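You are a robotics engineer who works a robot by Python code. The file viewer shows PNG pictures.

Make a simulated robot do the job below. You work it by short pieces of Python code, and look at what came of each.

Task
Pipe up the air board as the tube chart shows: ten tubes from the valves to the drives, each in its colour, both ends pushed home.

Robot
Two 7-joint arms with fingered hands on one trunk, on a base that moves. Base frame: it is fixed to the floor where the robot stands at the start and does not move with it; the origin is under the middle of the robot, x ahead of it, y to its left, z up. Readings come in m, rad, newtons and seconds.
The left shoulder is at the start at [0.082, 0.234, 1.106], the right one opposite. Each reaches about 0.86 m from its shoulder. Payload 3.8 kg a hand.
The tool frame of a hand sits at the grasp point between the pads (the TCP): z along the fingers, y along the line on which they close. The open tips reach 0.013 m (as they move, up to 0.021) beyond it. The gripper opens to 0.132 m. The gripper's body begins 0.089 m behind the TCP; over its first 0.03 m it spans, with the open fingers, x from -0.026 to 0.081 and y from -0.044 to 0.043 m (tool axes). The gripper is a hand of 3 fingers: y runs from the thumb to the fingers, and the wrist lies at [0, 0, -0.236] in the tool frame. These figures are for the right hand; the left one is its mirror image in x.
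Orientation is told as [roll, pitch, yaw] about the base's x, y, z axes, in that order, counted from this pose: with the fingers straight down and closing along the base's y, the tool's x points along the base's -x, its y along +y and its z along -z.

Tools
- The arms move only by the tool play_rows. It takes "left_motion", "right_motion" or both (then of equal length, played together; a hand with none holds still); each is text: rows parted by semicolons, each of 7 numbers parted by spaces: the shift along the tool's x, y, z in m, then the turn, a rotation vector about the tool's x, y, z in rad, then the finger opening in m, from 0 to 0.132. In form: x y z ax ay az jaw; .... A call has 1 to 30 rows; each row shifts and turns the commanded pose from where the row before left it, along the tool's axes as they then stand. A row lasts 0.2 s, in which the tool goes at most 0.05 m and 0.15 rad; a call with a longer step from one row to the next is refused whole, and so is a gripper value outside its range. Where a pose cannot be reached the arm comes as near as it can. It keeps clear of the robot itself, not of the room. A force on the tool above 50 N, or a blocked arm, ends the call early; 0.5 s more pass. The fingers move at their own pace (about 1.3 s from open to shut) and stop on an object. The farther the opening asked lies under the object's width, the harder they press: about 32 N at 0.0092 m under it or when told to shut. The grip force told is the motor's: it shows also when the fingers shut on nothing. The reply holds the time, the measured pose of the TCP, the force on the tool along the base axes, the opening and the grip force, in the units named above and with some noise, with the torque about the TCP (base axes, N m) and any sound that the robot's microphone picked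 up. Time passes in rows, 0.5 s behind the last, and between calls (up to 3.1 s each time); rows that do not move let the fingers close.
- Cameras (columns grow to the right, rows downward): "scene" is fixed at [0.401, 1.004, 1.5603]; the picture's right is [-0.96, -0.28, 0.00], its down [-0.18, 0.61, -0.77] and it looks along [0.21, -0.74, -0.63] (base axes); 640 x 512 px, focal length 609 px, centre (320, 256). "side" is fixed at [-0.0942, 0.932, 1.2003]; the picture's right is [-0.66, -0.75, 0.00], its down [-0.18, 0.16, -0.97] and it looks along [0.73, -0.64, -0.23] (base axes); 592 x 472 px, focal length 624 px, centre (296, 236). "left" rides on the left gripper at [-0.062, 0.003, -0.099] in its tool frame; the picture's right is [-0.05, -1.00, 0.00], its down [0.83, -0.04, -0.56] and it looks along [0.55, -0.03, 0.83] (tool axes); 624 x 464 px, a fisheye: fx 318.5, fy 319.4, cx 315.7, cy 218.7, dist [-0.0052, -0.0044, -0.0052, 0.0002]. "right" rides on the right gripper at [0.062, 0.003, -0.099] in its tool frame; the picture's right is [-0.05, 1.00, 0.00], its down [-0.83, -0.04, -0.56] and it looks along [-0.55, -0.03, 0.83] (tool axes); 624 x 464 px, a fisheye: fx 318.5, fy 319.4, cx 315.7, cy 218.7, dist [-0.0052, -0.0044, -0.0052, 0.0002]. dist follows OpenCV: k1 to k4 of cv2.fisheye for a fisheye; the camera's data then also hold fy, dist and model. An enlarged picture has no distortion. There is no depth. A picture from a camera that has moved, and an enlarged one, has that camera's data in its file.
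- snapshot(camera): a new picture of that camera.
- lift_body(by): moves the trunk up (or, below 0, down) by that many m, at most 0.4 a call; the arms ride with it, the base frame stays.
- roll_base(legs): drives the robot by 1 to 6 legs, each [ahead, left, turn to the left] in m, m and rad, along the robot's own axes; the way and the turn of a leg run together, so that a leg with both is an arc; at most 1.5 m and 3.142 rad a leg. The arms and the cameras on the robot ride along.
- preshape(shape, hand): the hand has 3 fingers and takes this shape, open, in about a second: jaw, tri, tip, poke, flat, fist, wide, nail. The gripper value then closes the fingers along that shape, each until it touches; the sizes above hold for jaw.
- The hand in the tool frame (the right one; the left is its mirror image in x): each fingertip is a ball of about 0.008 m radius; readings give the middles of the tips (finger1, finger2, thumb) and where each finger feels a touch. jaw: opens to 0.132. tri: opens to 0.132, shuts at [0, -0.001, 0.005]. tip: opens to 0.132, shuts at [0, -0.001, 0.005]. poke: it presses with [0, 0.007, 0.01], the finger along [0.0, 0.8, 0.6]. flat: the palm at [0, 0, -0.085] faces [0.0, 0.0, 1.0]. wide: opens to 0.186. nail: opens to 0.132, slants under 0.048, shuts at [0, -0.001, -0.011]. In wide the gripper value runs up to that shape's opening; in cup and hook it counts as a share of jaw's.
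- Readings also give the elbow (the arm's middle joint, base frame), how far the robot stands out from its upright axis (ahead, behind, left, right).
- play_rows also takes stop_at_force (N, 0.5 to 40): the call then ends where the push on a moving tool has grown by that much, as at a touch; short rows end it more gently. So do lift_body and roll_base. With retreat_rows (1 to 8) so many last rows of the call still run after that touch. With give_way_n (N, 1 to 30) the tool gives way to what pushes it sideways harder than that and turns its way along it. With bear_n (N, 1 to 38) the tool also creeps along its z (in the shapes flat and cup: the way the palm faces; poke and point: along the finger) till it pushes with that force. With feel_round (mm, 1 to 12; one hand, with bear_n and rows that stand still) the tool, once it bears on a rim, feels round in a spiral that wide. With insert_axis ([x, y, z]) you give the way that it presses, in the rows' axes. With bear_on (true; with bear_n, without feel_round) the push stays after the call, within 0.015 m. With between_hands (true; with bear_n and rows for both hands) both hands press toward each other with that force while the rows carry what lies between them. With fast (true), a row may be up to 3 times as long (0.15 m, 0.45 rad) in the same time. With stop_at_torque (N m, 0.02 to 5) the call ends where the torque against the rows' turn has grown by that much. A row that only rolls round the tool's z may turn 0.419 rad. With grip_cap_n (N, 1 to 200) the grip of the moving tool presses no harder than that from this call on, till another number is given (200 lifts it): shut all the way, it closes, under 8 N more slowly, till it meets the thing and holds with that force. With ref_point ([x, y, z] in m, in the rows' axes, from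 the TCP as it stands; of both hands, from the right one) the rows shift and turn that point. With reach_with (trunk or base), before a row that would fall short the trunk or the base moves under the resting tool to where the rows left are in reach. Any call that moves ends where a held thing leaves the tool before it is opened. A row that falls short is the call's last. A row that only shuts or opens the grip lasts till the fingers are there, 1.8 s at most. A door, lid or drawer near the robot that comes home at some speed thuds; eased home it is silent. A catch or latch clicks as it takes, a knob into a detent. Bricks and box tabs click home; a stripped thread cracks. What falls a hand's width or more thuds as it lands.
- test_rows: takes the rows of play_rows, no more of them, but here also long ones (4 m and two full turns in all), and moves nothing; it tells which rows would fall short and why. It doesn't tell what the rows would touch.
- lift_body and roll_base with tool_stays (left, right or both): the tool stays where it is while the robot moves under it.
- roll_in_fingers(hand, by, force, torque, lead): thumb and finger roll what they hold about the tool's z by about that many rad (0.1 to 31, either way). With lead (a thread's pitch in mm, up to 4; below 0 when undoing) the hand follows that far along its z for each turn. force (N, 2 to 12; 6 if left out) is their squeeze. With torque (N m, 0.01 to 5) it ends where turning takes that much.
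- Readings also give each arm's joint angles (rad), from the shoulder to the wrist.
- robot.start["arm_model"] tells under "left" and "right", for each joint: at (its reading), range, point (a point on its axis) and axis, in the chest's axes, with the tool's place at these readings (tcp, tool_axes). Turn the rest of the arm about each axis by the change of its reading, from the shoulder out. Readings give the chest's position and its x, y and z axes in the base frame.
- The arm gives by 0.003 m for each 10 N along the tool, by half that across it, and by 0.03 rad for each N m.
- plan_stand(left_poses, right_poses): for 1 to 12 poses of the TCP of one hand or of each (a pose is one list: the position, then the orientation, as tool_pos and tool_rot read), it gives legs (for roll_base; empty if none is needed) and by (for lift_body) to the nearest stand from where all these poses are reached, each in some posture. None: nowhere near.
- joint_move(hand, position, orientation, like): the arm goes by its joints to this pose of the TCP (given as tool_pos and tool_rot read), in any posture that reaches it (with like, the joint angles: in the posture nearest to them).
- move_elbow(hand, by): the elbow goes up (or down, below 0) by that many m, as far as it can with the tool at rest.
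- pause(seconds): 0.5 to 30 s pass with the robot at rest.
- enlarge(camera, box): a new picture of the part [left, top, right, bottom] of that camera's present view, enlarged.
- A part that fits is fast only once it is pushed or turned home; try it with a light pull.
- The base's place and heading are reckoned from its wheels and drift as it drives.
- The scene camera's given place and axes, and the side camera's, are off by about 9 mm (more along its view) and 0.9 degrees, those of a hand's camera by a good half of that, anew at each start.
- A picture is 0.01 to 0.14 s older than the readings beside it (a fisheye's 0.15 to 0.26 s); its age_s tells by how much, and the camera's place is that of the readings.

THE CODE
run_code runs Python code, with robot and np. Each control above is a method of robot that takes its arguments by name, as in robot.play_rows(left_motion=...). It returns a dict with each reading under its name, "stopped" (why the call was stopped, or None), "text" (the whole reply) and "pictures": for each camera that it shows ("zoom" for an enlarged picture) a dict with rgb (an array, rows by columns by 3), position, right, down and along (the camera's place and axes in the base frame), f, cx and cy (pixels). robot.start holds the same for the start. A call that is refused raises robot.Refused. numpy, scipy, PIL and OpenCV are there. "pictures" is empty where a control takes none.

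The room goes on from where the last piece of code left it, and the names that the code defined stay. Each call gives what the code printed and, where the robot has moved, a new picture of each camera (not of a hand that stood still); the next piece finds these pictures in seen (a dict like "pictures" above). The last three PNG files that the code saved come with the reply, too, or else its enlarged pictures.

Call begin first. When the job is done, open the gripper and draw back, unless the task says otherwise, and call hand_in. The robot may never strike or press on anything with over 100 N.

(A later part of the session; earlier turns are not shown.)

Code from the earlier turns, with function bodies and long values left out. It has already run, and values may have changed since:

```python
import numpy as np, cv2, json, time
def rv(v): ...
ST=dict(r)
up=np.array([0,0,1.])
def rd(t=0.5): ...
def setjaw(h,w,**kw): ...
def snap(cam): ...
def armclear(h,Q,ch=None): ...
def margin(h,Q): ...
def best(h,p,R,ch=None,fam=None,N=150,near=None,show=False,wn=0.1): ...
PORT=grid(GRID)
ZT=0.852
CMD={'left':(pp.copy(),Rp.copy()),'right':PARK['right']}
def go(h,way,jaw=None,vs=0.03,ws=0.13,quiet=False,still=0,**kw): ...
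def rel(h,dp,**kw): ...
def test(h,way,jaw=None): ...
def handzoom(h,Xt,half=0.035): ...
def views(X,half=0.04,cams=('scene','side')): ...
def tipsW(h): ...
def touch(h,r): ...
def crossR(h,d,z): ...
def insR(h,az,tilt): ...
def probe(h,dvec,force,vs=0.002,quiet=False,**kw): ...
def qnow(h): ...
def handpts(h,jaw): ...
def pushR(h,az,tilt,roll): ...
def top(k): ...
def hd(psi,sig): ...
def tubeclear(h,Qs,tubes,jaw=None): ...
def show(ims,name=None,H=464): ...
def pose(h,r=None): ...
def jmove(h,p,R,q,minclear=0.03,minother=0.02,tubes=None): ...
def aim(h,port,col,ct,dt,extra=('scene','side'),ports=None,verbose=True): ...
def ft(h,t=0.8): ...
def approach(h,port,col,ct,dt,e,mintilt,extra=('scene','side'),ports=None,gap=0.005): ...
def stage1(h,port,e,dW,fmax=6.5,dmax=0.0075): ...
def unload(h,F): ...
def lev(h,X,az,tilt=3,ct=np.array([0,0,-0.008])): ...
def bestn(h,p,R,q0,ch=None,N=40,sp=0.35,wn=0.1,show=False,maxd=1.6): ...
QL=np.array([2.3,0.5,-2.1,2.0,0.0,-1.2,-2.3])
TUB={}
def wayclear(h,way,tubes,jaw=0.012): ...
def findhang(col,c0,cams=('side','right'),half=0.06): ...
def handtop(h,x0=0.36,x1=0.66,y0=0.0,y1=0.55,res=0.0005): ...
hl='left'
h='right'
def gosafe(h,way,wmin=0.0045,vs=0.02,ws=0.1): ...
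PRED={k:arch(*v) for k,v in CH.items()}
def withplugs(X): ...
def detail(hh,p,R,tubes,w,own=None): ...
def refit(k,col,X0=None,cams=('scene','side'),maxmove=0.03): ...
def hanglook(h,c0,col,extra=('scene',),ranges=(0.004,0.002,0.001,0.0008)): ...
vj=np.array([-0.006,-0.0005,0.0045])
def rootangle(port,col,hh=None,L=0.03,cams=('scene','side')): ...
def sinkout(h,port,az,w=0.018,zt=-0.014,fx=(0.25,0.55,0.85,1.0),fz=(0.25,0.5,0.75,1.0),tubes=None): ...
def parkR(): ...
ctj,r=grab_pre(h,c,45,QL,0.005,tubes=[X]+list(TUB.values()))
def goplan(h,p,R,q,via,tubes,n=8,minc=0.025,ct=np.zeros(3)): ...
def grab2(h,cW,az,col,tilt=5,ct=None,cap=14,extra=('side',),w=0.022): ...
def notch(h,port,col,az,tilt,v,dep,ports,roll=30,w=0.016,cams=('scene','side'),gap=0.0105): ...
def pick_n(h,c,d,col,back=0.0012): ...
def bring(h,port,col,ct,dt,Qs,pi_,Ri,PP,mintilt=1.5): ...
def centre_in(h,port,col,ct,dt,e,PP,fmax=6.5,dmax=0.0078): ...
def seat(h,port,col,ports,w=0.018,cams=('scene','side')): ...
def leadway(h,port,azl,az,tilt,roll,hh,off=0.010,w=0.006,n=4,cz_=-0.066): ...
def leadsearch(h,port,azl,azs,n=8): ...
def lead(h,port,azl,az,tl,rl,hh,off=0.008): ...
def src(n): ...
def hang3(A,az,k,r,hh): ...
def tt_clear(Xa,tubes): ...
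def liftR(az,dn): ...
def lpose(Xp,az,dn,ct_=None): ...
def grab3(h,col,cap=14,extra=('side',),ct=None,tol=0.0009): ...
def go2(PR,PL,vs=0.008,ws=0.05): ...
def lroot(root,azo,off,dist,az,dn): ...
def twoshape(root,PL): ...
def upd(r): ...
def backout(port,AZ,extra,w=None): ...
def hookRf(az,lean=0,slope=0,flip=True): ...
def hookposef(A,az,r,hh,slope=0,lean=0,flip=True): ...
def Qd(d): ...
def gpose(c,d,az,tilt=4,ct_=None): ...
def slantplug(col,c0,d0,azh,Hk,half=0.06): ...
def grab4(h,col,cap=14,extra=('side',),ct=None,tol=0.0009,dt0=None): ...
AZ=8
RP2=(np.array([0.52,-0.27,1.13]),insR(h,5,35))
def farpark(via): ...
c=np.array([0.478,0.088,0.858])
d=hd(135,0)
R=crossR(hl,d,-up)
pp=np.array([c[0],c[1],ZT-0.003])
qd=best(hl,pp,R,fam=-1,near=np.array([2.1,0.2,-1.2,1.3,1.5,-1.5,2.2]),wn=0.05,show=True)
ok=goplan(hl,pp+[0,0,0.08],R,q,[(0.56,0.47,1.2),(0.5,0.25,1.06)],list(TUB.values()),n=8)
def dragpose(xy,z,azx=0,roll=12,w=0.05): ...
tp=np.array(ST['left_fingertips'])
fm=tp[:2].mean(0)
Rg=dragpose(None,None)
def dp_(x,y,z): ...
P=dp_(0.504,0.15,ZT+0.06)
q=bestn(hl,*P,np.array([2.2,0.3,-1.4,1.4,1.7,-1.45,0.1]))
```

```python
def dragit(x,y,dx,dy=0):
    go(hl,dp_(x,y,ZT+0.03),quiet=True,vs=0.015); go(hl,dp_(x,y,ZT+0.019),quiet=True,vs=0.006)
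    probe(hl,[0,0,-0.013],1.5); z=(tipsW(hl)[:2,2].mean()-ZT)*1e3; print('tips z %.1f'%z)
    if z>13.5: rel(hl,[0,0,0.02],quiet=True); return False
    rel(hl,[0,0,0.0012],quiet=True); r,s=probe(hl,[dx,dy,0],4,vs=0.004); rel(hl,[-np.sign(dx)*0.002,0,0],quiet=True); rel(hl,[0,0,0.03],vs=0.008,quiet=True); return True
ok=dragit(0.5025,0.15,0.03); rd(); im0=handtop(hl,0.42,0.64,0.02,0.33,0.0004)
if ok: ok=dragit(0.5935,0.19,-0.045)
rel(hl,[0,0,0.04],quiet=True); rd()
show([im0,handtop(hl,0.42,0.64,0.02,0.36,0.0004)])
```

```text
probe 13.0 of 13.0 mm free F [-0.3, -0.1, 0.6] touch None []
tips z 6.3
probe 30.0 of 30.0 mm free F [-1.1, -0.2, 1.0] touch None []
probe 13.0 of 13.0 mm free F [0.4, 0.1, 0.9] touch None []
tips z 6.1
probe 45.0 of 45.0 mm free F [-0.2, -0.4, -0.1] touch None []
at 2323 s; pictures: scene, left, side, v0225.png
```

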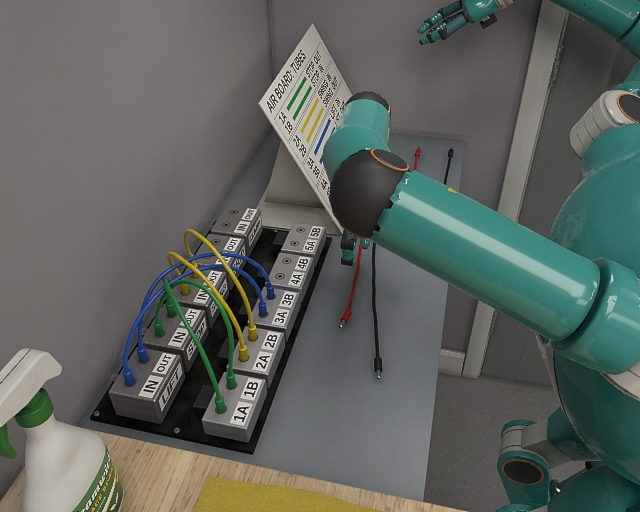

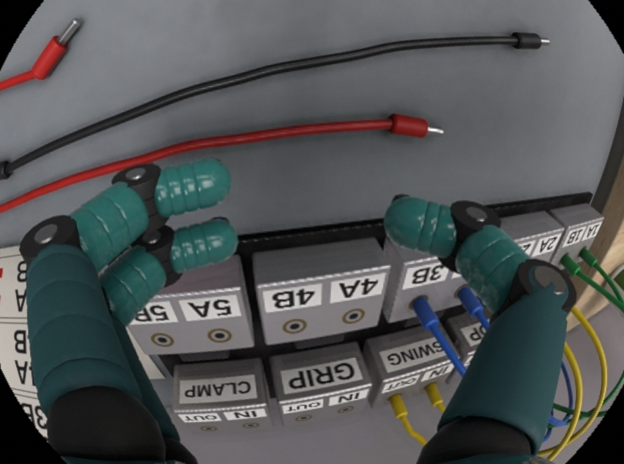

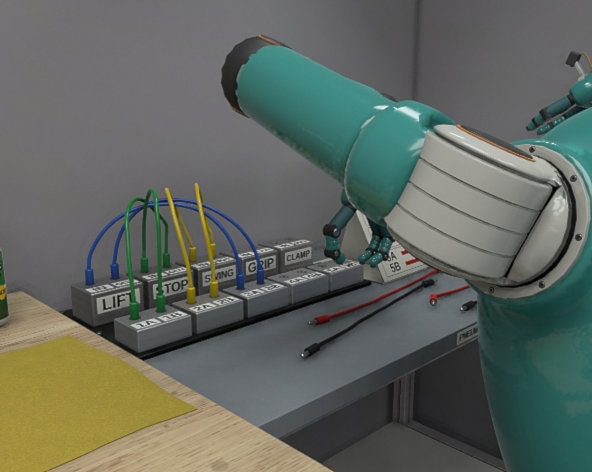

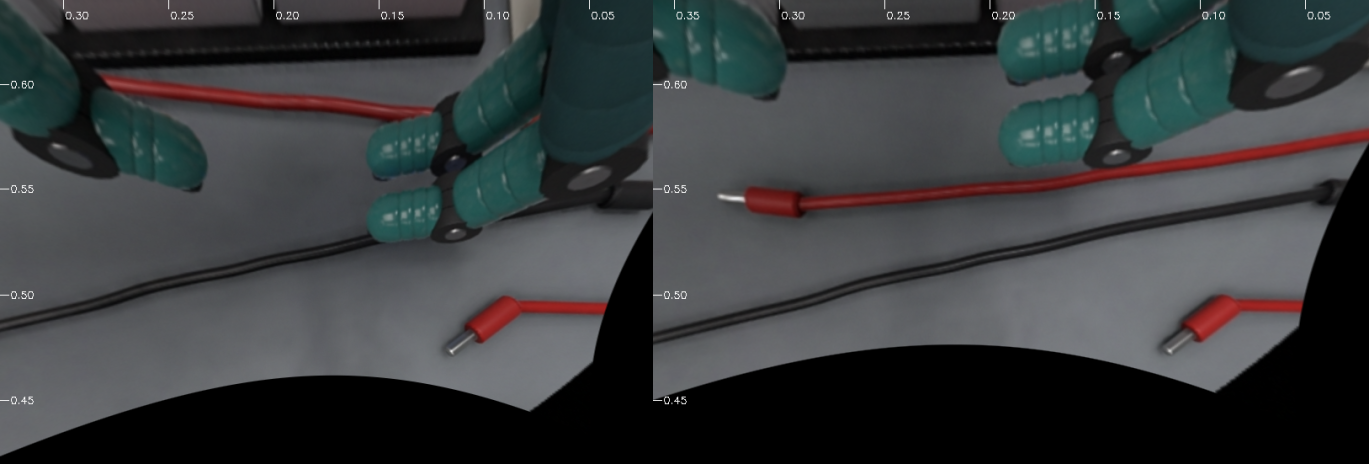

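```python
c=np.array([0.544,0.303,0.856]); d=hd(86,0); R=crossR(hl,d,-up); pp=np.array([c[0],c[1],ZT-0.003])
qd=best(hl,pp,R,fam=-1,near=np.array([2.2,0.6,-1.4,1.7,1.7,-1.45,1.4]),wn=0.05,show=True); q=best(hl,pp+[0,0,0.07],R,fam=-1,near=qd,wn=0.2,show=True)
setjaw(hl,0.018,grip_cap_n=200)
r=jmove(hl,pp+[0,0,0.07],R,q,tubes=list(TUB.values()))
if r is not None:
    print(detail(hl,pp,R,TUB,0.018))
    ctl,dtl,ims=pick_n(hl,c,d,'red'); show(ims)
```

```text
left [ 1.99  0.8  -1.47  1.86  1.63 -1.39  1.41] marg 0.61 clear 0.157 elbow [0.49 0.59 1.14]
left [ 2.17  0.85 -1.49  1.85  1.81 -1.42  1.37] marg 0.58 clear 0.167 elbow [0.48 0.59 1.19]
jmove left 0.045 valves 0.353 stopped None [2.128, 0.848, -1.443, 1.852, 1.785, -1.456, 1.379] err [ 0.9 -0.1 -0.1]
g_a F1kn 207 | b_a F1kn 68 | b_b F1kn 52 | g_b box 182 | y_1 F1kn 143 | y_2 F1kn 106 | table F1tip 0
plug red [0.5445 0.3017 0.856 ] [ 0.1162  0.9932 -0.0026] inl 42 / 53 
shift [ 0.4998 -1.3347 -0.0105]
left at [0.543  0.3023 0.8643] cmd-meas [ 2.1 -1.9 -1.3] 0.1deg F [-0.5, -0.1, -0.4] w 0.0173 g 0.0 q [ 2.04  0.81 -1.49  1.86  1.68 -1.39  1.36]
probe 17.9 of 24.0 mm stopped F [-0.3, 0.4, 0.4] touch None []
tips z-zs [5.3 4.9 6.3] tcp z-zs -5.6
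left at [0.5458 0.3002 0.8461] cmd-meas [-0.7  0.2 -3. ] 0.2deg F [-0.7, 0.5, 4.5] w 0.0175 g 0.0 q [ 2.03  0.8  -1.52  1.85  1.65 -1.35  1.36]
w 0.0069 10.8 [[-0.0124, 0.0123, -0.0106], [0.0122, 0.0101, -0.0114], [0.0, -0.0133, -0.0132]] [[-0.0079, 0.0069, -0.0114], [0.0106, 0.0044, -0.0106], [0.0002, -0.007, -0.0111]]
plug red [ 0.0037 -0.0016 -0.008 ] [ 0.9884 -0.1439 -0.0477] inl 35 / 46 
left at [0.5456 0.303  0.8468] cmd-meas [-0.2 -0.4 -4. ] 0.2deg F [0.0, -0.6, 3.6] w 0.0181 g 0.1 q [ 2.02  0.81 -1.51  1.86  1.65 -1.36  1.36]
w 0.0079 10.3 [[-0.0098, 0.0073, -0.01], [0.0107, 0.0033, -0.0092], [0.001, -0.0067, -0.0115]]
plug red [ 0.002  -0.0015 -0.0079] [ 0.9958 -0.0821 -0.0404] inl 31 / 42 
[ 2.  -1.5 -7.9] [ 0.996 -0.082 -0.04 ]
at 2345 s; pictures: scene, left, side, v0226.png
```

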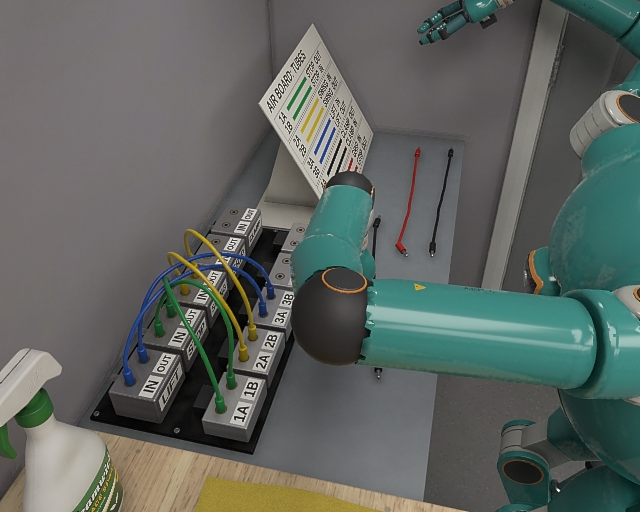

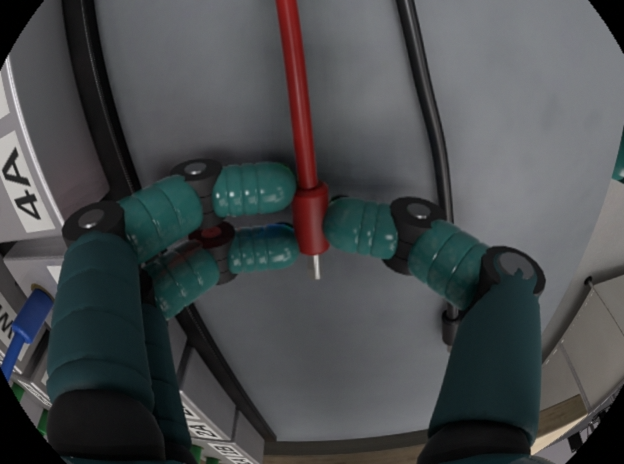

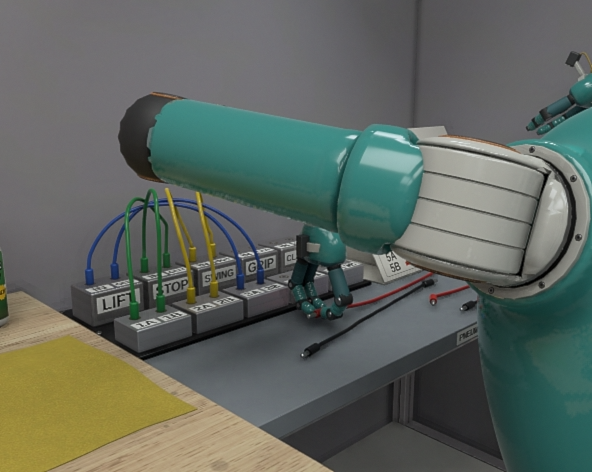

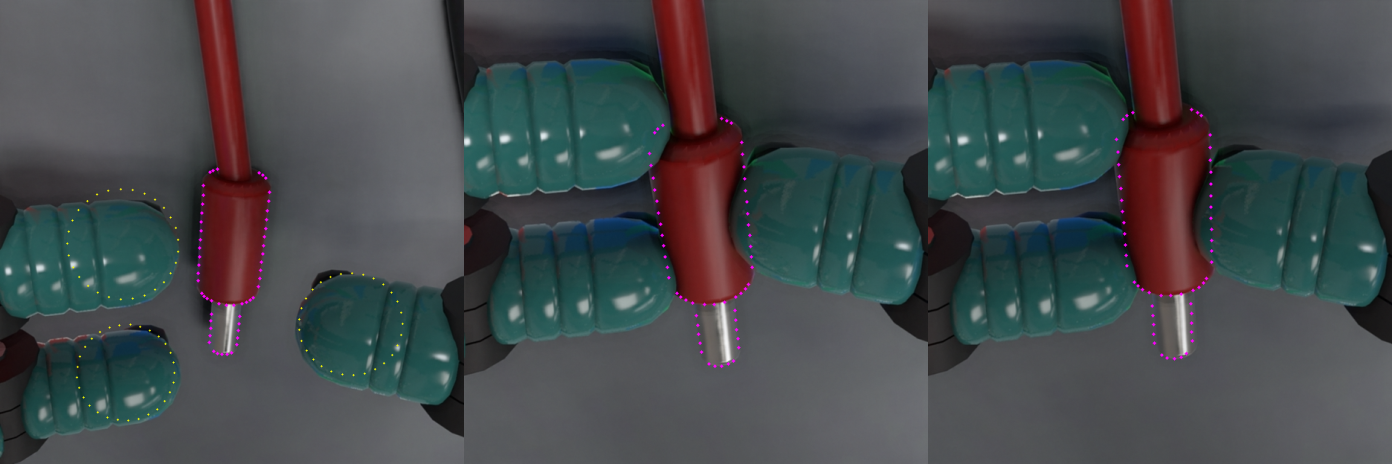

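```python
setjaw(hl,0.0,grip_cap_n=15); r=rd(1.0); print(ST['left_grip_width'],ST['left_grasp_force'],touch(hl,r))
way=[lpose(*s) for s in [([0.545,0.30,0.93],80,86),([0.545,0.28,1.02],55,73),([0.545,0.25,1.11],25,57),([0.55,0.22,1.19],-5,42),([0.55,0.21,1.235],-20,32),([0.55,0.21,1.275],-25,26)]]
tt=test(hl,way); print(tt[:400]); ims=[]; q=qnow(hl)
for P in way: q=bestn(hl,*P,q,show=True)
if 'every row' in tt:
    for i,P in enumerate(way):
        go(hl,P,vs=0.01 if i<4 else 0.004,ws=0.07,quiet=True); F,T=ft(hl,0.5); print(F,ST[hl+'_grip_width'],round(tubeclear(hl,[qnow(hl)],list(TUB.values())),3)); ims.append(views(np.array([0.55,0.15,0.95]),0.15,('side',))[0]['rgb'])
        if np.linalg.norm(F)>2 or ST[hl+'_grip_width']<0.0035: break
    show(ims[2:])
```

```text
0.0079 10.8 [[-0.01, 0.0069, -0.0101], [0.0114, 0.0033, -0.0098], [0.0012, -0.0056, -0.0105]]
every row is in reach
[ 2.19  0.79 -1.5   1.81  1.8  -1.49  1.28] marg 0.52 arm 0.172 all 0.048
[ 2.55  0.67 -1.66  1.71  1.95 -1.57  0.86] marg 0.42 arm 0.136 all 0.133
[ 2.66  0.63 -1.5   1.76  1.74 -1.71  0.48] marg 0.29 arm 0.111 all 0.190
[ 2.64  0.74 -1.28  1.91  1.46 -1.66  0.09] marg 0.33 arm 0.091 all 0.224
[ 2.54  0.83 -1.12  2.01  1.29 -1.57 -0.12] marg 0.42 arm 0.087 all 0.219
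[ 2.49  0.86 -1.    2.02  1.22 -1.56 -0.23] marg 0.45 arm 0.097 all 0.214
[-0.02  0.07  0.04] 0.0078 0.069
[-0.37  0.07 -0.48] 0.0071 0.126
[ 0.05 -0.05  0.13] 0.0074 0.206
[ 0.38 -0.06 -0.02] 0.0074 0.258
[-0.25 -0.19 -0.31] 0.0073 0.286
[-0.07 -0.39 -0.31] 0.0068 0.312
at 2364 s; pictures: scene, left, side, v0227.png
```

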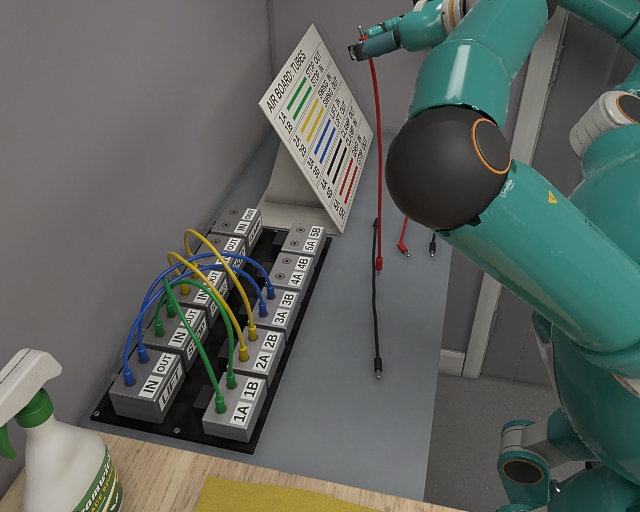

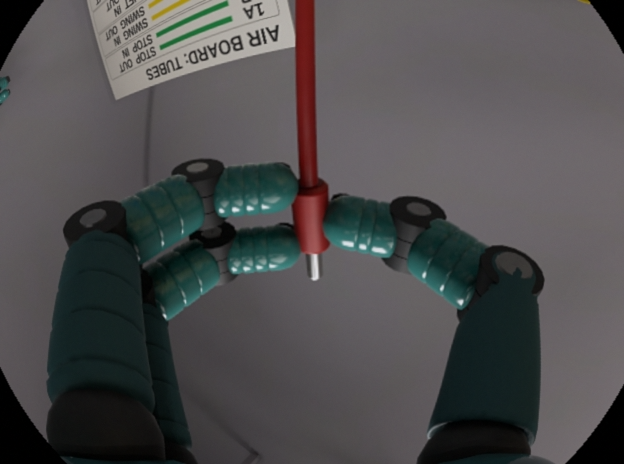

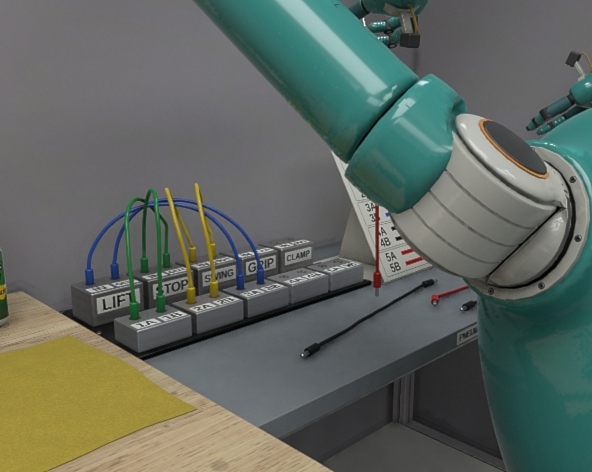

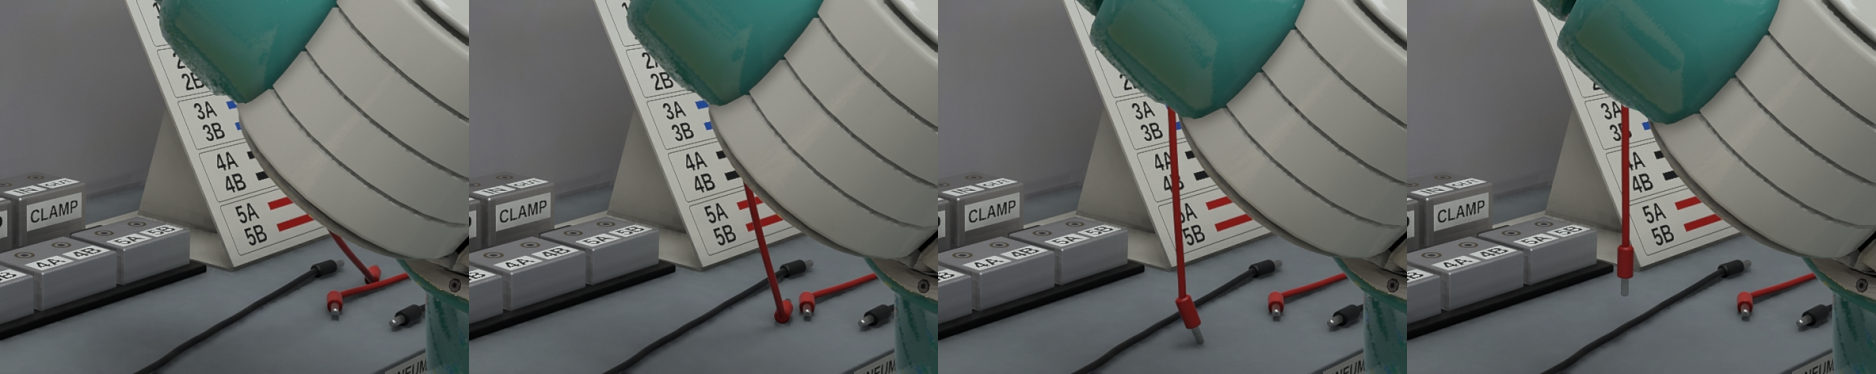

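```python
PS=PORT['GRIP_IN']
for az in (4,8,12,16,20):
    Pi=lev(h,PS+[0,0,0.018],az,6,ctj); q=bestn(h,*Pi,QL,wn=0.02)
    print(az,'ins',detail(h,*Pi,TUB,0.008),None if q is None else (round(float(margin(h,q)),2),np.round(armclear(h,q)[0],3)))
    R=pushR(h,az,10,30); print('    push',detail(h,top('GRIP_IN')+[0,0,0.008]-R@vj,R,TUB,0.016))
way=[lpose(*s) for s in [([0.57,0.22,1.35],-25,22),([0.68,0.24,1.358],-25,16),([0.775,0.255,1.356],-24,10)]]
tt=test(hl,way); print(tt[:200])
if 'every row' in tt:
    ok=gosafe(hl,way,wmin=0.0035,vs=0.008,ws=0.04); rd(2.0)
    c,ims=findhang('red',np.array([0.758,0.262,0.99]),cams=('side','scene'),half=0.05); print(c); show(ims)
```

```text
4 ins g_a Tkn 103 | b_a p4 53 | b_b p4 14 | g_b Tkn 141 | y_1 Tmid 54 | y_2 Tmid 16 | drives F2mid -3 (0.53, np.float64(0.051))
    push g_a Tkn 105 | b_a p4 55 | b_b p4 17 | g_b Tkn 142 | y_1 Tmid 53 | y_2 Tmid 15 | drives Tkn 10
8 ins g_a Tkn 107 | b_a p4 61 | b_b p4 22 | g_b Tkn 145 | y_1 Tmid 56 | y_2 Tmid 18 | drives F2mid -3 (0.5, np.float64(0.05))
    push g_a Tmid 107 | b_a p4 63 | b_b p4 25 | g_b Tkn 146 | y_1 Tmid 55 | y_2 Tmid 18 | drives Tkn 11
12 ins g_a Tmid 110 | b_a p4 70 | b_b p4 30 | g_b Tkn 149 | y_1 Tmid 58 | y_2 Tmid 20 | drives F2mid -3 (0.52, np.float64(0.049))
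    push g_a Tmid 109 | b_a p4 71 | b_b p4 33 | g_b Tmid 148 | y_1 Tmid 57 | y_2 Tmid 20 | drives Tmid 11
16 ins g_a Tmid 111 | b_a Tbase 77 | b_b p4 38 | g_b Tmid 151 | y_1 Tmid 60 | y_2 Tmid 22 | drives F2mid -3 (0.5, np.float64(0.046))
    push g_a Tmid 111 | b_a Tbase 78 | b_b p4 41 | g_b Tmid 150 | y_1 Tmid 59 | y_2 Tmid 23 | drives Tmid 11
20 ins g_a Tmid 113 | b_a Tbase 82 | b_b p4 47 | g_b Tmid 153 | y_1 Tmid 62 | y_2 Tmid 25 | drives F2mid -3 (0.5, np.float64(0.043))
    push g_a Tmid 113 | b_a Tbase 83 | b_b Tbase 49 | g_b Tmid 152 | y_1 Tmid 61 | y_2 Ttip 25 | drives Tmid 11
every row is in reach
6.7 7.0 7.0 
blob [0.7532 0.2504 0.9891] [0.0002 0.0002]
plug red [0.7526 0.251  0.9881] [-0.013  -0.0037 -0.9999] inl 100 / 102 
[0.7526 0.251  0.9881]
at 2375 s; pictures: scene, left, side, v0228.png
```

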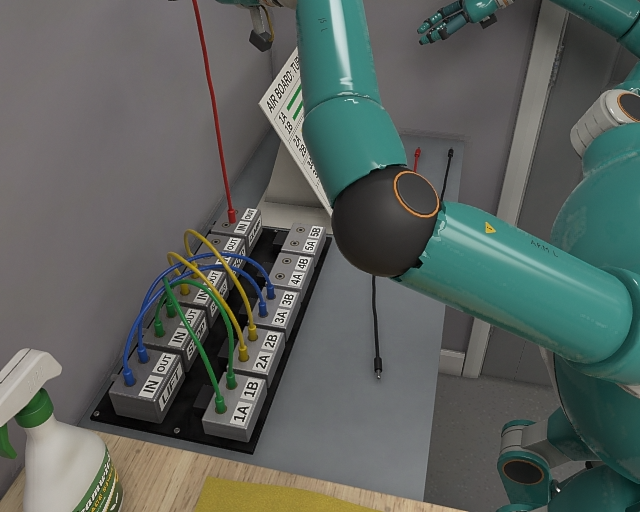

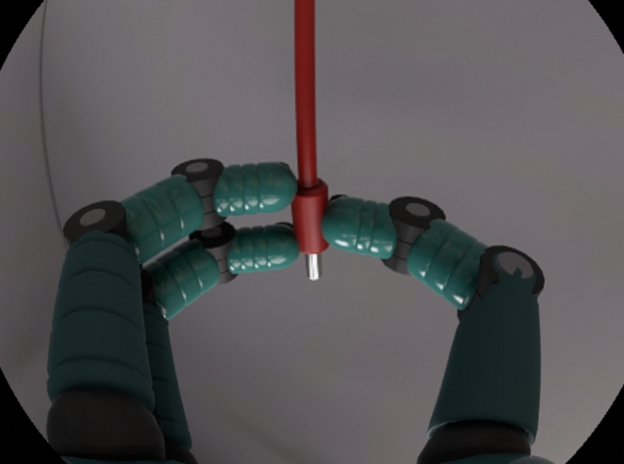

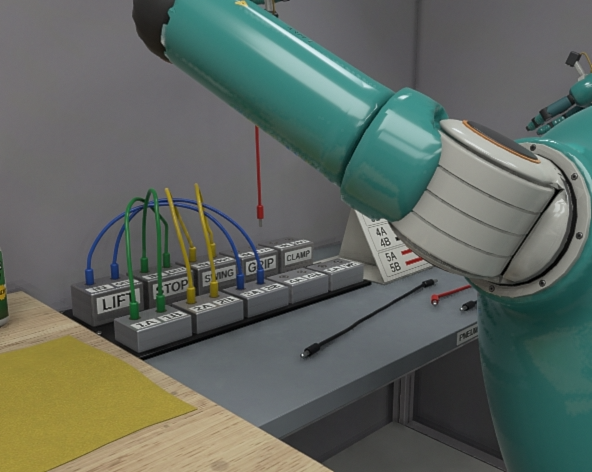

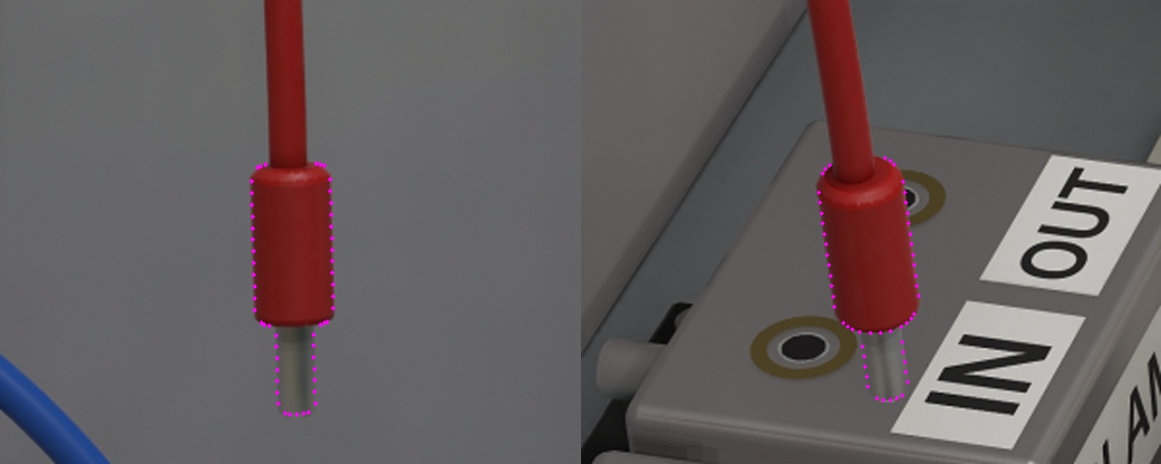

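```python
def grab_dangle(c,AZ,col,via=[(0.51,-0.12,1.12),(0.53,0.04,1.09),(0.60,0.18,1.02)],tilt=6,extra=('side',)):
    cL=CMD[hl][0]+CMD[hl][1]@ctl; Xh=np.array([c+(cL-c)*s for s in np.linspace(-0.07,1,25)])
    p_,R_=lev(h,c,AZ,tilt,ctj); pa=p_-0.045*R_[:,2]; qa=bestn(h,pa,R_,QL,wn=0.03,show=True); setjaw(h,0.03,grip_cap_n=200)
    if not goplan(h,pa,R_,qa,via,[Xh]+list(TUB.values()),n=8): return None,None,[]
    rd(1.0); p,R=pose(h); c1,ims=hanglook(h,R.T@(c-p),col,extra=extra,ranges=(0.008,0.005,0.003,0.001))
    c2,ims=hanglook(h,c1,col,extra=extra,ranges=(0.003,0.002,0.001))
    if np.linalg.norm(c2-c1)>0.0015 or np.linalg.norm(c2-R.T@(c-p))>0.012: return None,None,ims
    cW=CMD[h][0]+CMD[h][1]@c2
    go(h,[lev(h,cW-0.02*hd(AZ,0),AZ,tilt,ctj),lev(h,cW,AZ,tilt,ctj)],vs=0.008,quiet=True); setjaw(h,0.022)
    return grab4(h,col,extra=extra,dt0=CMD[h][1].T@-up)
AZ=16; ct,dt,ims=grab_dangle(c,AZ,'red'); print(ct,dt); show(ims)
```

```text
[ 2.37  0.82 -2.2   2.16 -0.02 -1.36 -2.34] marg 0.35 arm 0.126 all 0.072
clear 0.047 other 0.211 tubes 0.040
right at [0.7048 0.237  0.9945] cmd-meas [ 0.3 -0.2  0.8] 0.3deg F [-0.5, 0.5, -0.6] w 0.0306 g 0.0 q [ 2.36  0.84 -2.17  2.17 -0.02 -1.36 -2.37]
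plug in tool [-0.4 -0.3 53.4]
plug in tool [-0.4 -0.3 53.4]
[[-3.9, 1.0, 5.3], [-3.8, 0.3, 5.0]] [-0.99  0.01  0.1 ]
[[-0.7, -0.9, 2.6], [-0.7, -1.1, 2.5]] [-0.99  0.01  0.1 ]
[[-2.4, -0.1, 5.7], [-2.3, -0.2, 5.5]] [-0.99  0.03  0.11]
w 0.0062 13.5 [[0.0093, 0.0062, 0.0066], [-0.0113, 0.0061, 0.0077], [-0.0003, -0.005, 0.0059]]
plug red [-0.0047  0.0007  0.0089] [-0.9926 -0.0614  0.1048] inl 28 / 41 
[-0.0047  0.0007  0.0089] [-0.9926 -0.0614  0.1048]
at 2397 s; pictures: scene, right, side, v0229.png
```

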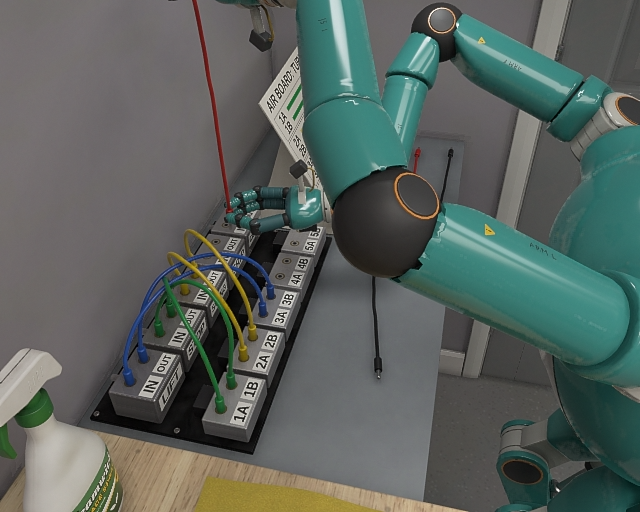

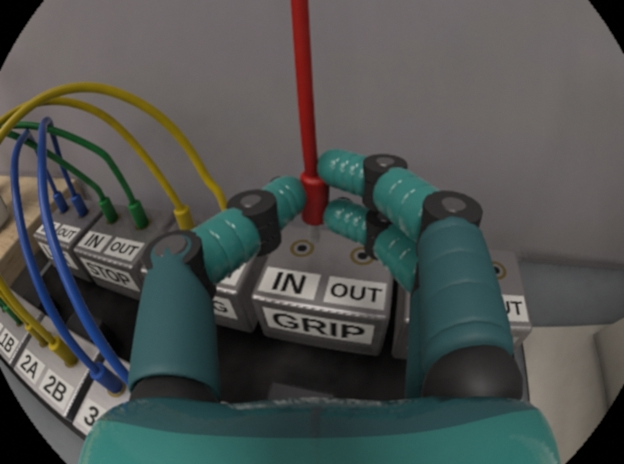

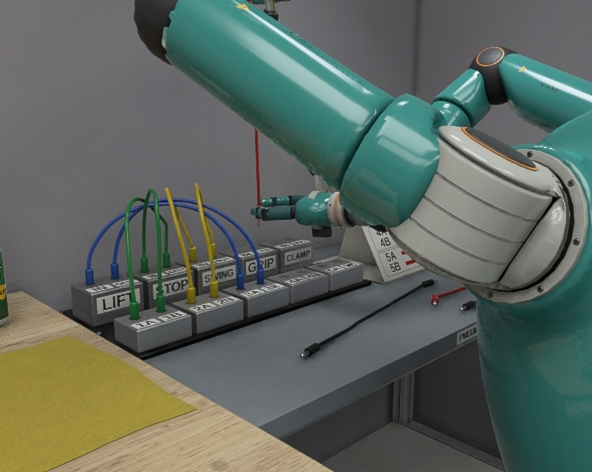

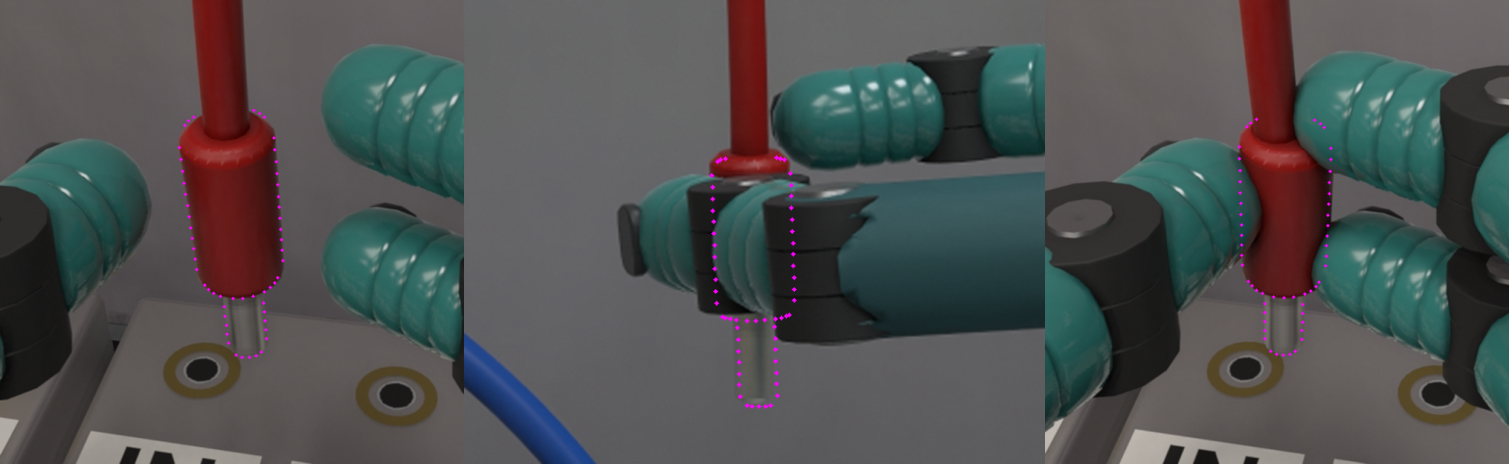

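```python
ct=np.array([-0.0036,0.0005,0.007]); TT=list(TUB.values())
def carry2(port,AZ,mid,azo,off=0.035,tilt=6,hov=0.045):
    PS=PORT[port]; rel(hl,[0,0,-0.012],vs=0.005,quiet=True)
    for Xp,dist in [(m_,0.334) for m_ in mid]+[(PS+[0,0,hov],0.331)]:
        PR=lev(h,Xp,AZ,tilt,ct); PL=lroot(np.array(Xp)+[0,0,0.012],azo,off,dist,-22,4)
        wayclear(h,[PR],list(TUB.values()),jaw=0.008); q=bestn(hl,*PL,qnow(hl)); t1,t2=test(h,PR),test(hl,PL); print('left-tubes %.3f'%tubeclear(hl,[q],list(TUB.values())),detail(hl,*PL,{},0.006))
        if 'every row' not in t1 or 'every row' not in t2: print(t1[:200],t2[:200]); return False
        if go2(PR,PL,vs=0.006)['stopped']: return False
    rd(); print(ft(h)[0],ft(hl)[0]); return True
ok=carry2('GRIP_IN',AZ,[],AZ+60)
PP=['GRIP_IN','GRIP_OUT','CLAMP_IN','CLAMP_OUT']
if ok: ct,dt,e,dW,im2=aim(h,'GRIP_IN','red',ct,dt,ports=PP); show(im2)
```

```text
room 0.026 tubes [0.112 0.078 0.045 0.153 0.065 0.028]
left-tubes 0.178 wall Tmid 47
go2 None err [np.float64(0.8), np.float64(1.7)] w 0.0062 0.0071
[0.23 0.15 0.37] [0.21 0.2  0.  ]
locate [('GRIP_IN', 0.92), ('CLAMP_OUT', 0.93)] dp [-0.3  0.1  1.7] dr [ 0.06  0.   -0.19] res 0.06
ct [-3.3  0.8  6.7] dt [-0.987 -0.068  0.144] tip-port [-0.3  2.3 20.7] d [ 0.016  0.078 -0.997] inl 67
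at 2403 s; pictures: scene, right, left, side, v0230.png
```

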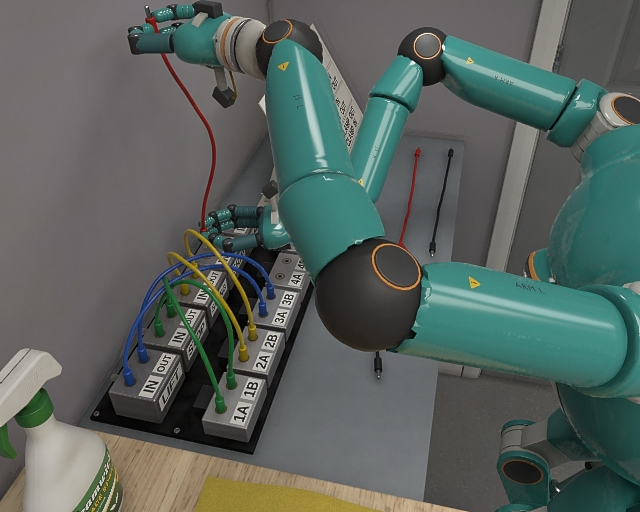

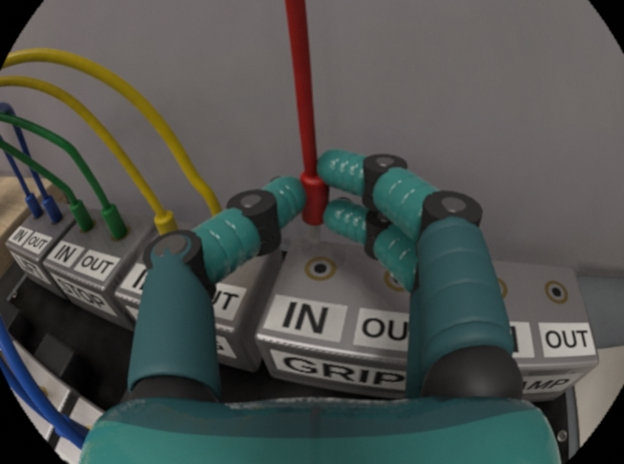

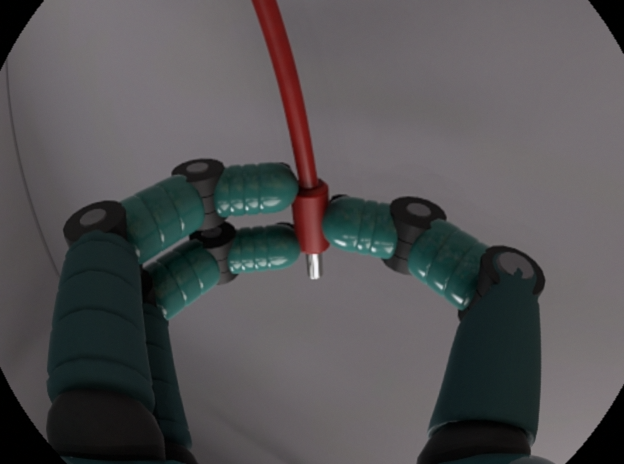

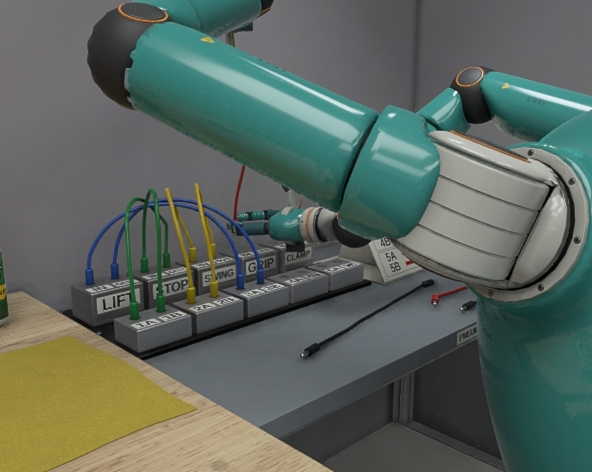

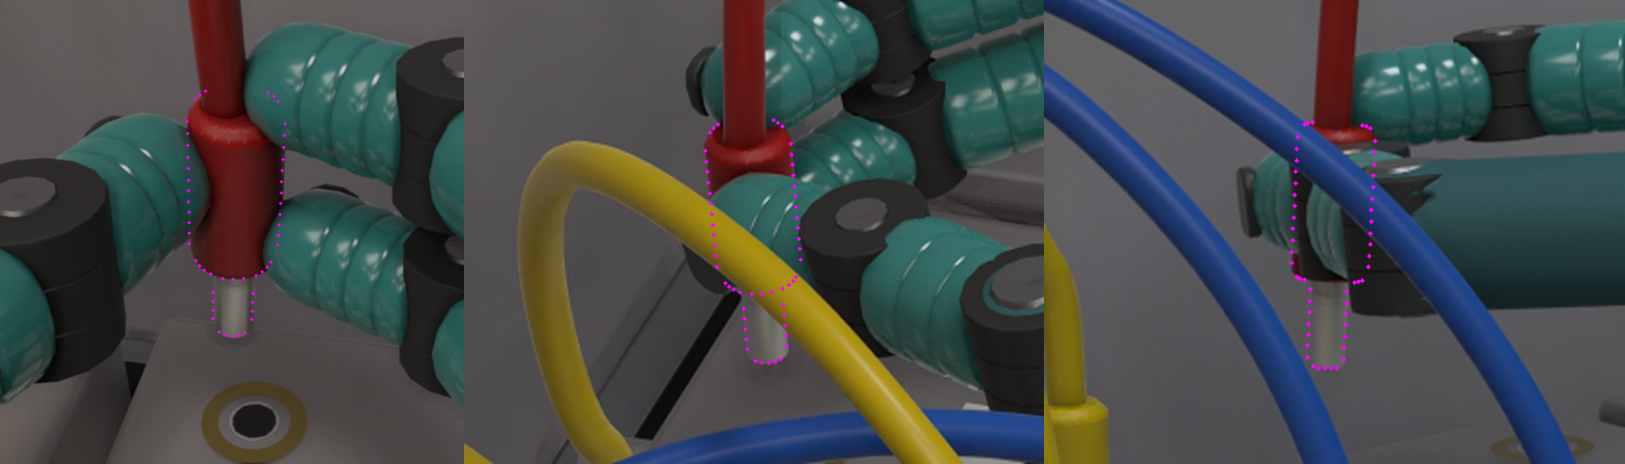

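```python
def ldist(root): return np.linalg.norm(CMD[hl][0]+CMD[hl][1]@(ctl-0.012*dtl)-root)
def start_pin(port,col,PP,mintilt=4.5,extra=('scene','side')):
    global ct,dt,e,dW
    ct,dt,e,dW,ims,jump=approach(h,port,col,ct,dt,e,mintilt,extra=extra,ports=PP)
    if jump>0.0015 or np.linalg.norm(e[:2])>0.0022: return None,ims
    dep,F=stage1(h,port,e,dW,fmax=6.5,dmax=0.008)
    ct,dt,e,dW,im2=aim(h,port,col,ct,dt,extra=extra,ports=PP); return F,ims[:1]+im2
rel(hl,[0,0,-0.02],vs=0.005,quiet=True)
F,ims=start_pin('GRIP_IN','red',PP); show(ims); print(ft(hl)[0])
if F is not None and e[2]<-0.006:
    unload(h,F); print('dist',ldist(PORT['GRIP_IN']+[0,0,0.038+e[2]]))
    PN=['GRIP_OUT','CLAMP_IN','CLAMP_OUT']
    ptop,ims=notch(h,'GRIP_IN','red',AZ,10,vj,-e[2],PN); show(ims+[snap(h)['rgb']])
```

```text
left at [0.8111 0.3065 1.2908] cmd-meas [ 1.  -1.  -3.4] 0.1deg F [0.2, -0.6, 0.4] w 0.0071 g 10.5 q [ 2.21  1.03 -1.19  1.61  0.71 -0.83 -0.45]
locate [('GRIP_IN', 0.84), ('CLAMP_OUT', 0.93)] dp [-0.6 -1.1  1.3] dr [-0.    0.   -0.09] res 0.03
ct [-3.4  0.8  6.8] dt [-0.985 -0.076  0.153] tip-port [-0.3  1.   4.7] d [ 0.007  0.01  -1.   ] inl 67
in-hand tip change 0.4 mm
0.2/0.2 F[-0.0, -0.0, -0.3] T0.02 w6.2
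1.4/0.8 F[0.0, 0.7, 1.0] T0.05 w6.2
2.6/2.4 F[-0.2, 0.8, 0.3] T0.05 w6.3
3.8/3.7 F[-0.7, 0.4, 0.1] T0.06 w6.3
5.0/4.6 F[-0.5, 0.3, 0.7] T0.03 w6.3
6.2/4.8 F[-1.2, 1.0, 2.4] T0.04 w6.3
7.4/5.2 F[-1.3, 0.6, 3.7] T0.07 w6.3
8.6/6.5 F[-1.5, 1.1, 3.5] T0.04 w6.2
9.8/7.9 F[-1.5, 0.9, 3.2] T0.04 w6.2
11.0/7.7 F[-2.7, 0.5, 5.6] T0.04 w6.2
12.2/9.1 F[-2.1, 0.2, 5.3] T0.04 w6.2
locate [('CLAMP_IN', 0.84), ('CLAMP_OUT', 0.89)] dp [-0.6  0.4  2.7] dr [-0.04 -0.   -0.1 ] res 0.09
ct [-3.   0.7  7.1] dt [-0.992 -0.086  0.098] tip-port [-0.7  0.1 -8.2] d [-0.046  0.004 -0.999] inl 55
[ 0.1  -0.12  0.3 ]
dist 0.33817417454205445
F [0.02 0.08 0.23]
GRIP_IN depth 7.9 lean [-2.4  0.4] inl 59
notch error [ 1.5 -0.  -1.1]
at 2425 s; pictures: scene, right, left, side, v0231.png, v0232.png
```

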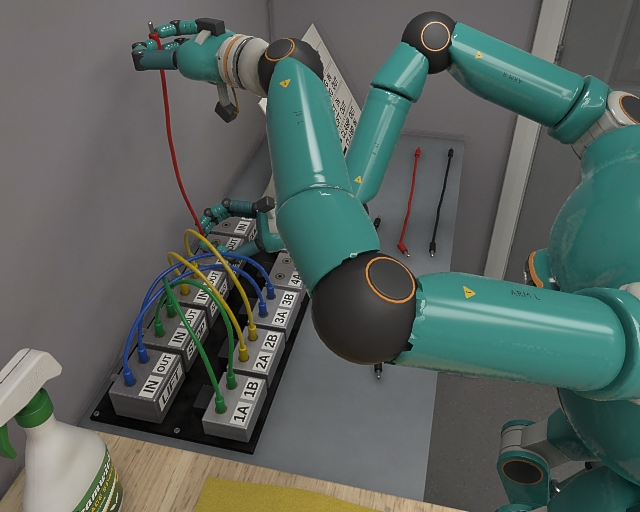

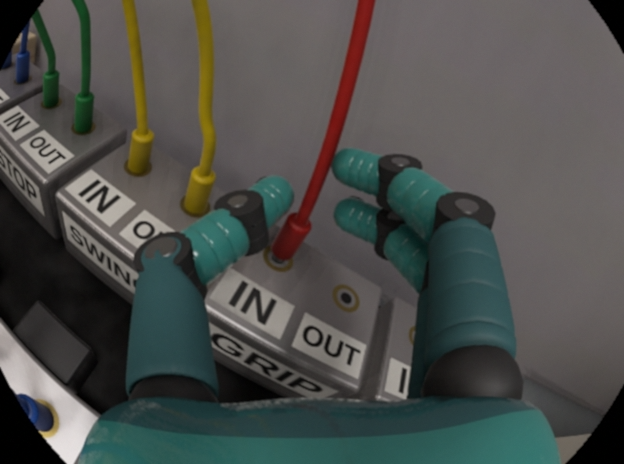

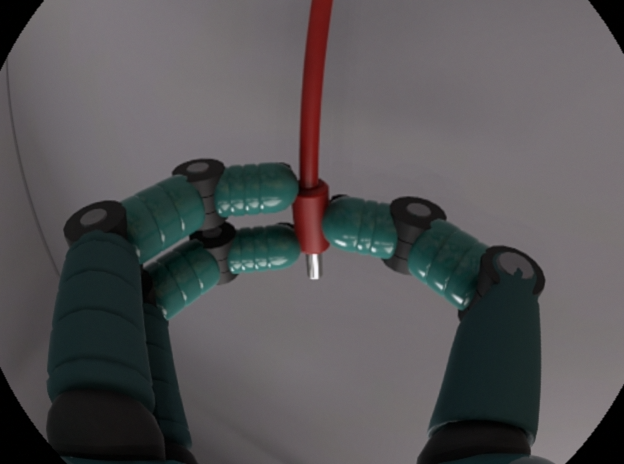

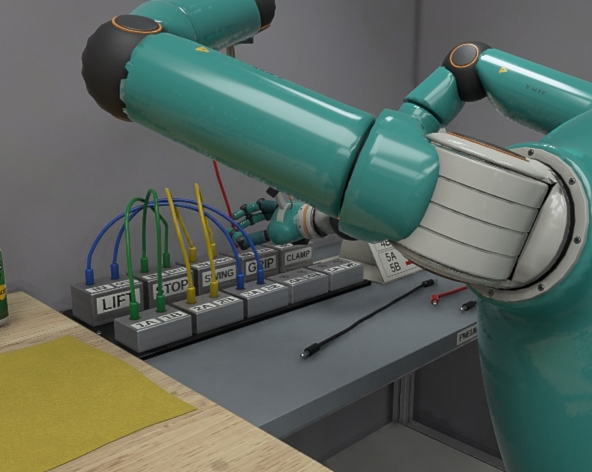

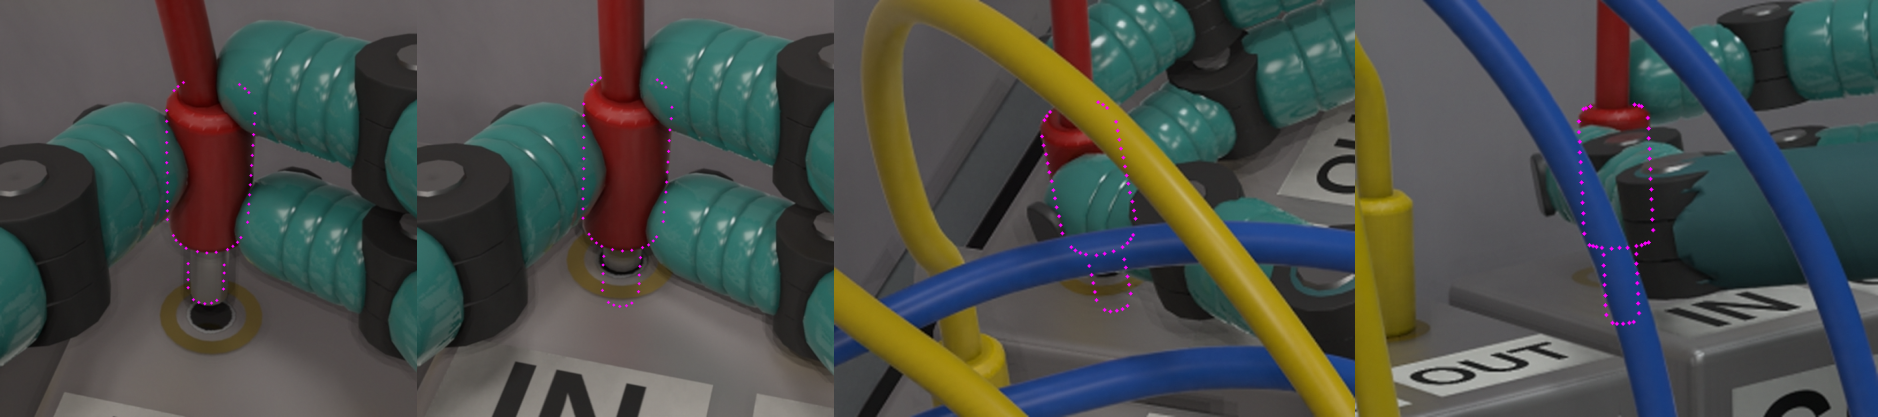

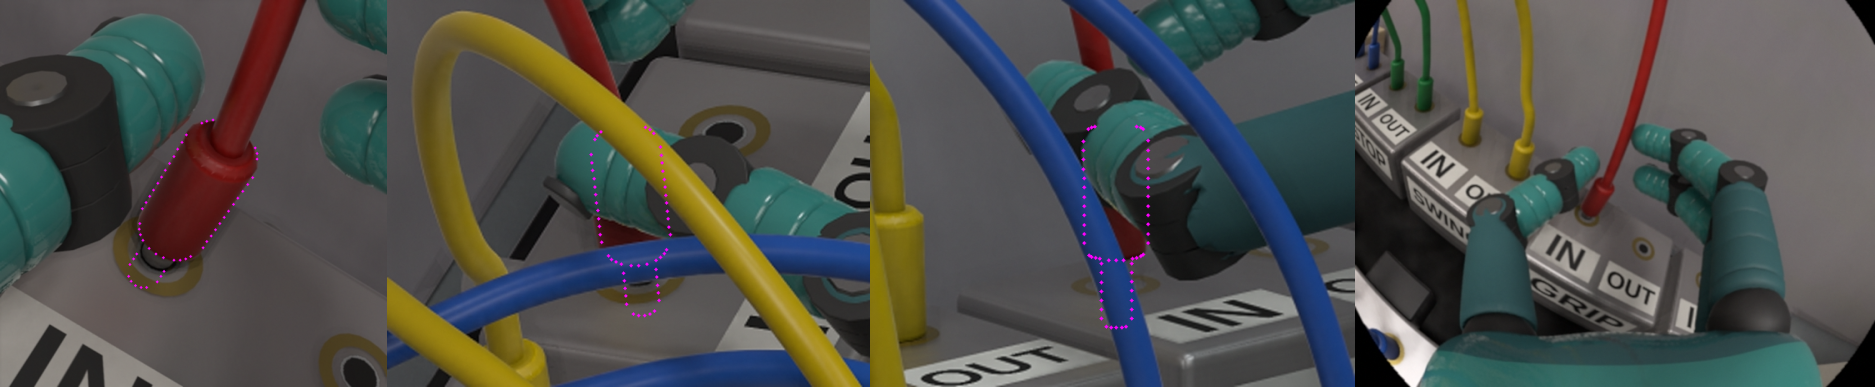

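```python
rel(h,0.0007*hd(AZ,0),vs=0.002,quiet=True); rel(hl,[0,0,-0.003],vs=0.003,quiet=True)
setjaw(h,0.0,grip_cap_n=14); rd(); print(ST[h+'_grip_width'],ft(h)[0],ft(hl)[0],touch(h,rd()))
show([handzoom(h,vj,0.03)['rgb']]+[P['rgb'] for P in views(top('GRIP_IN')+[0,0,0.01],0.03)])
```

```text
0.0 [-0.39  0.06  0.23] [-0.19 -0.07 -0.84] None
at 2430 s; pictures: scene, right, left, side, v0233.png
```

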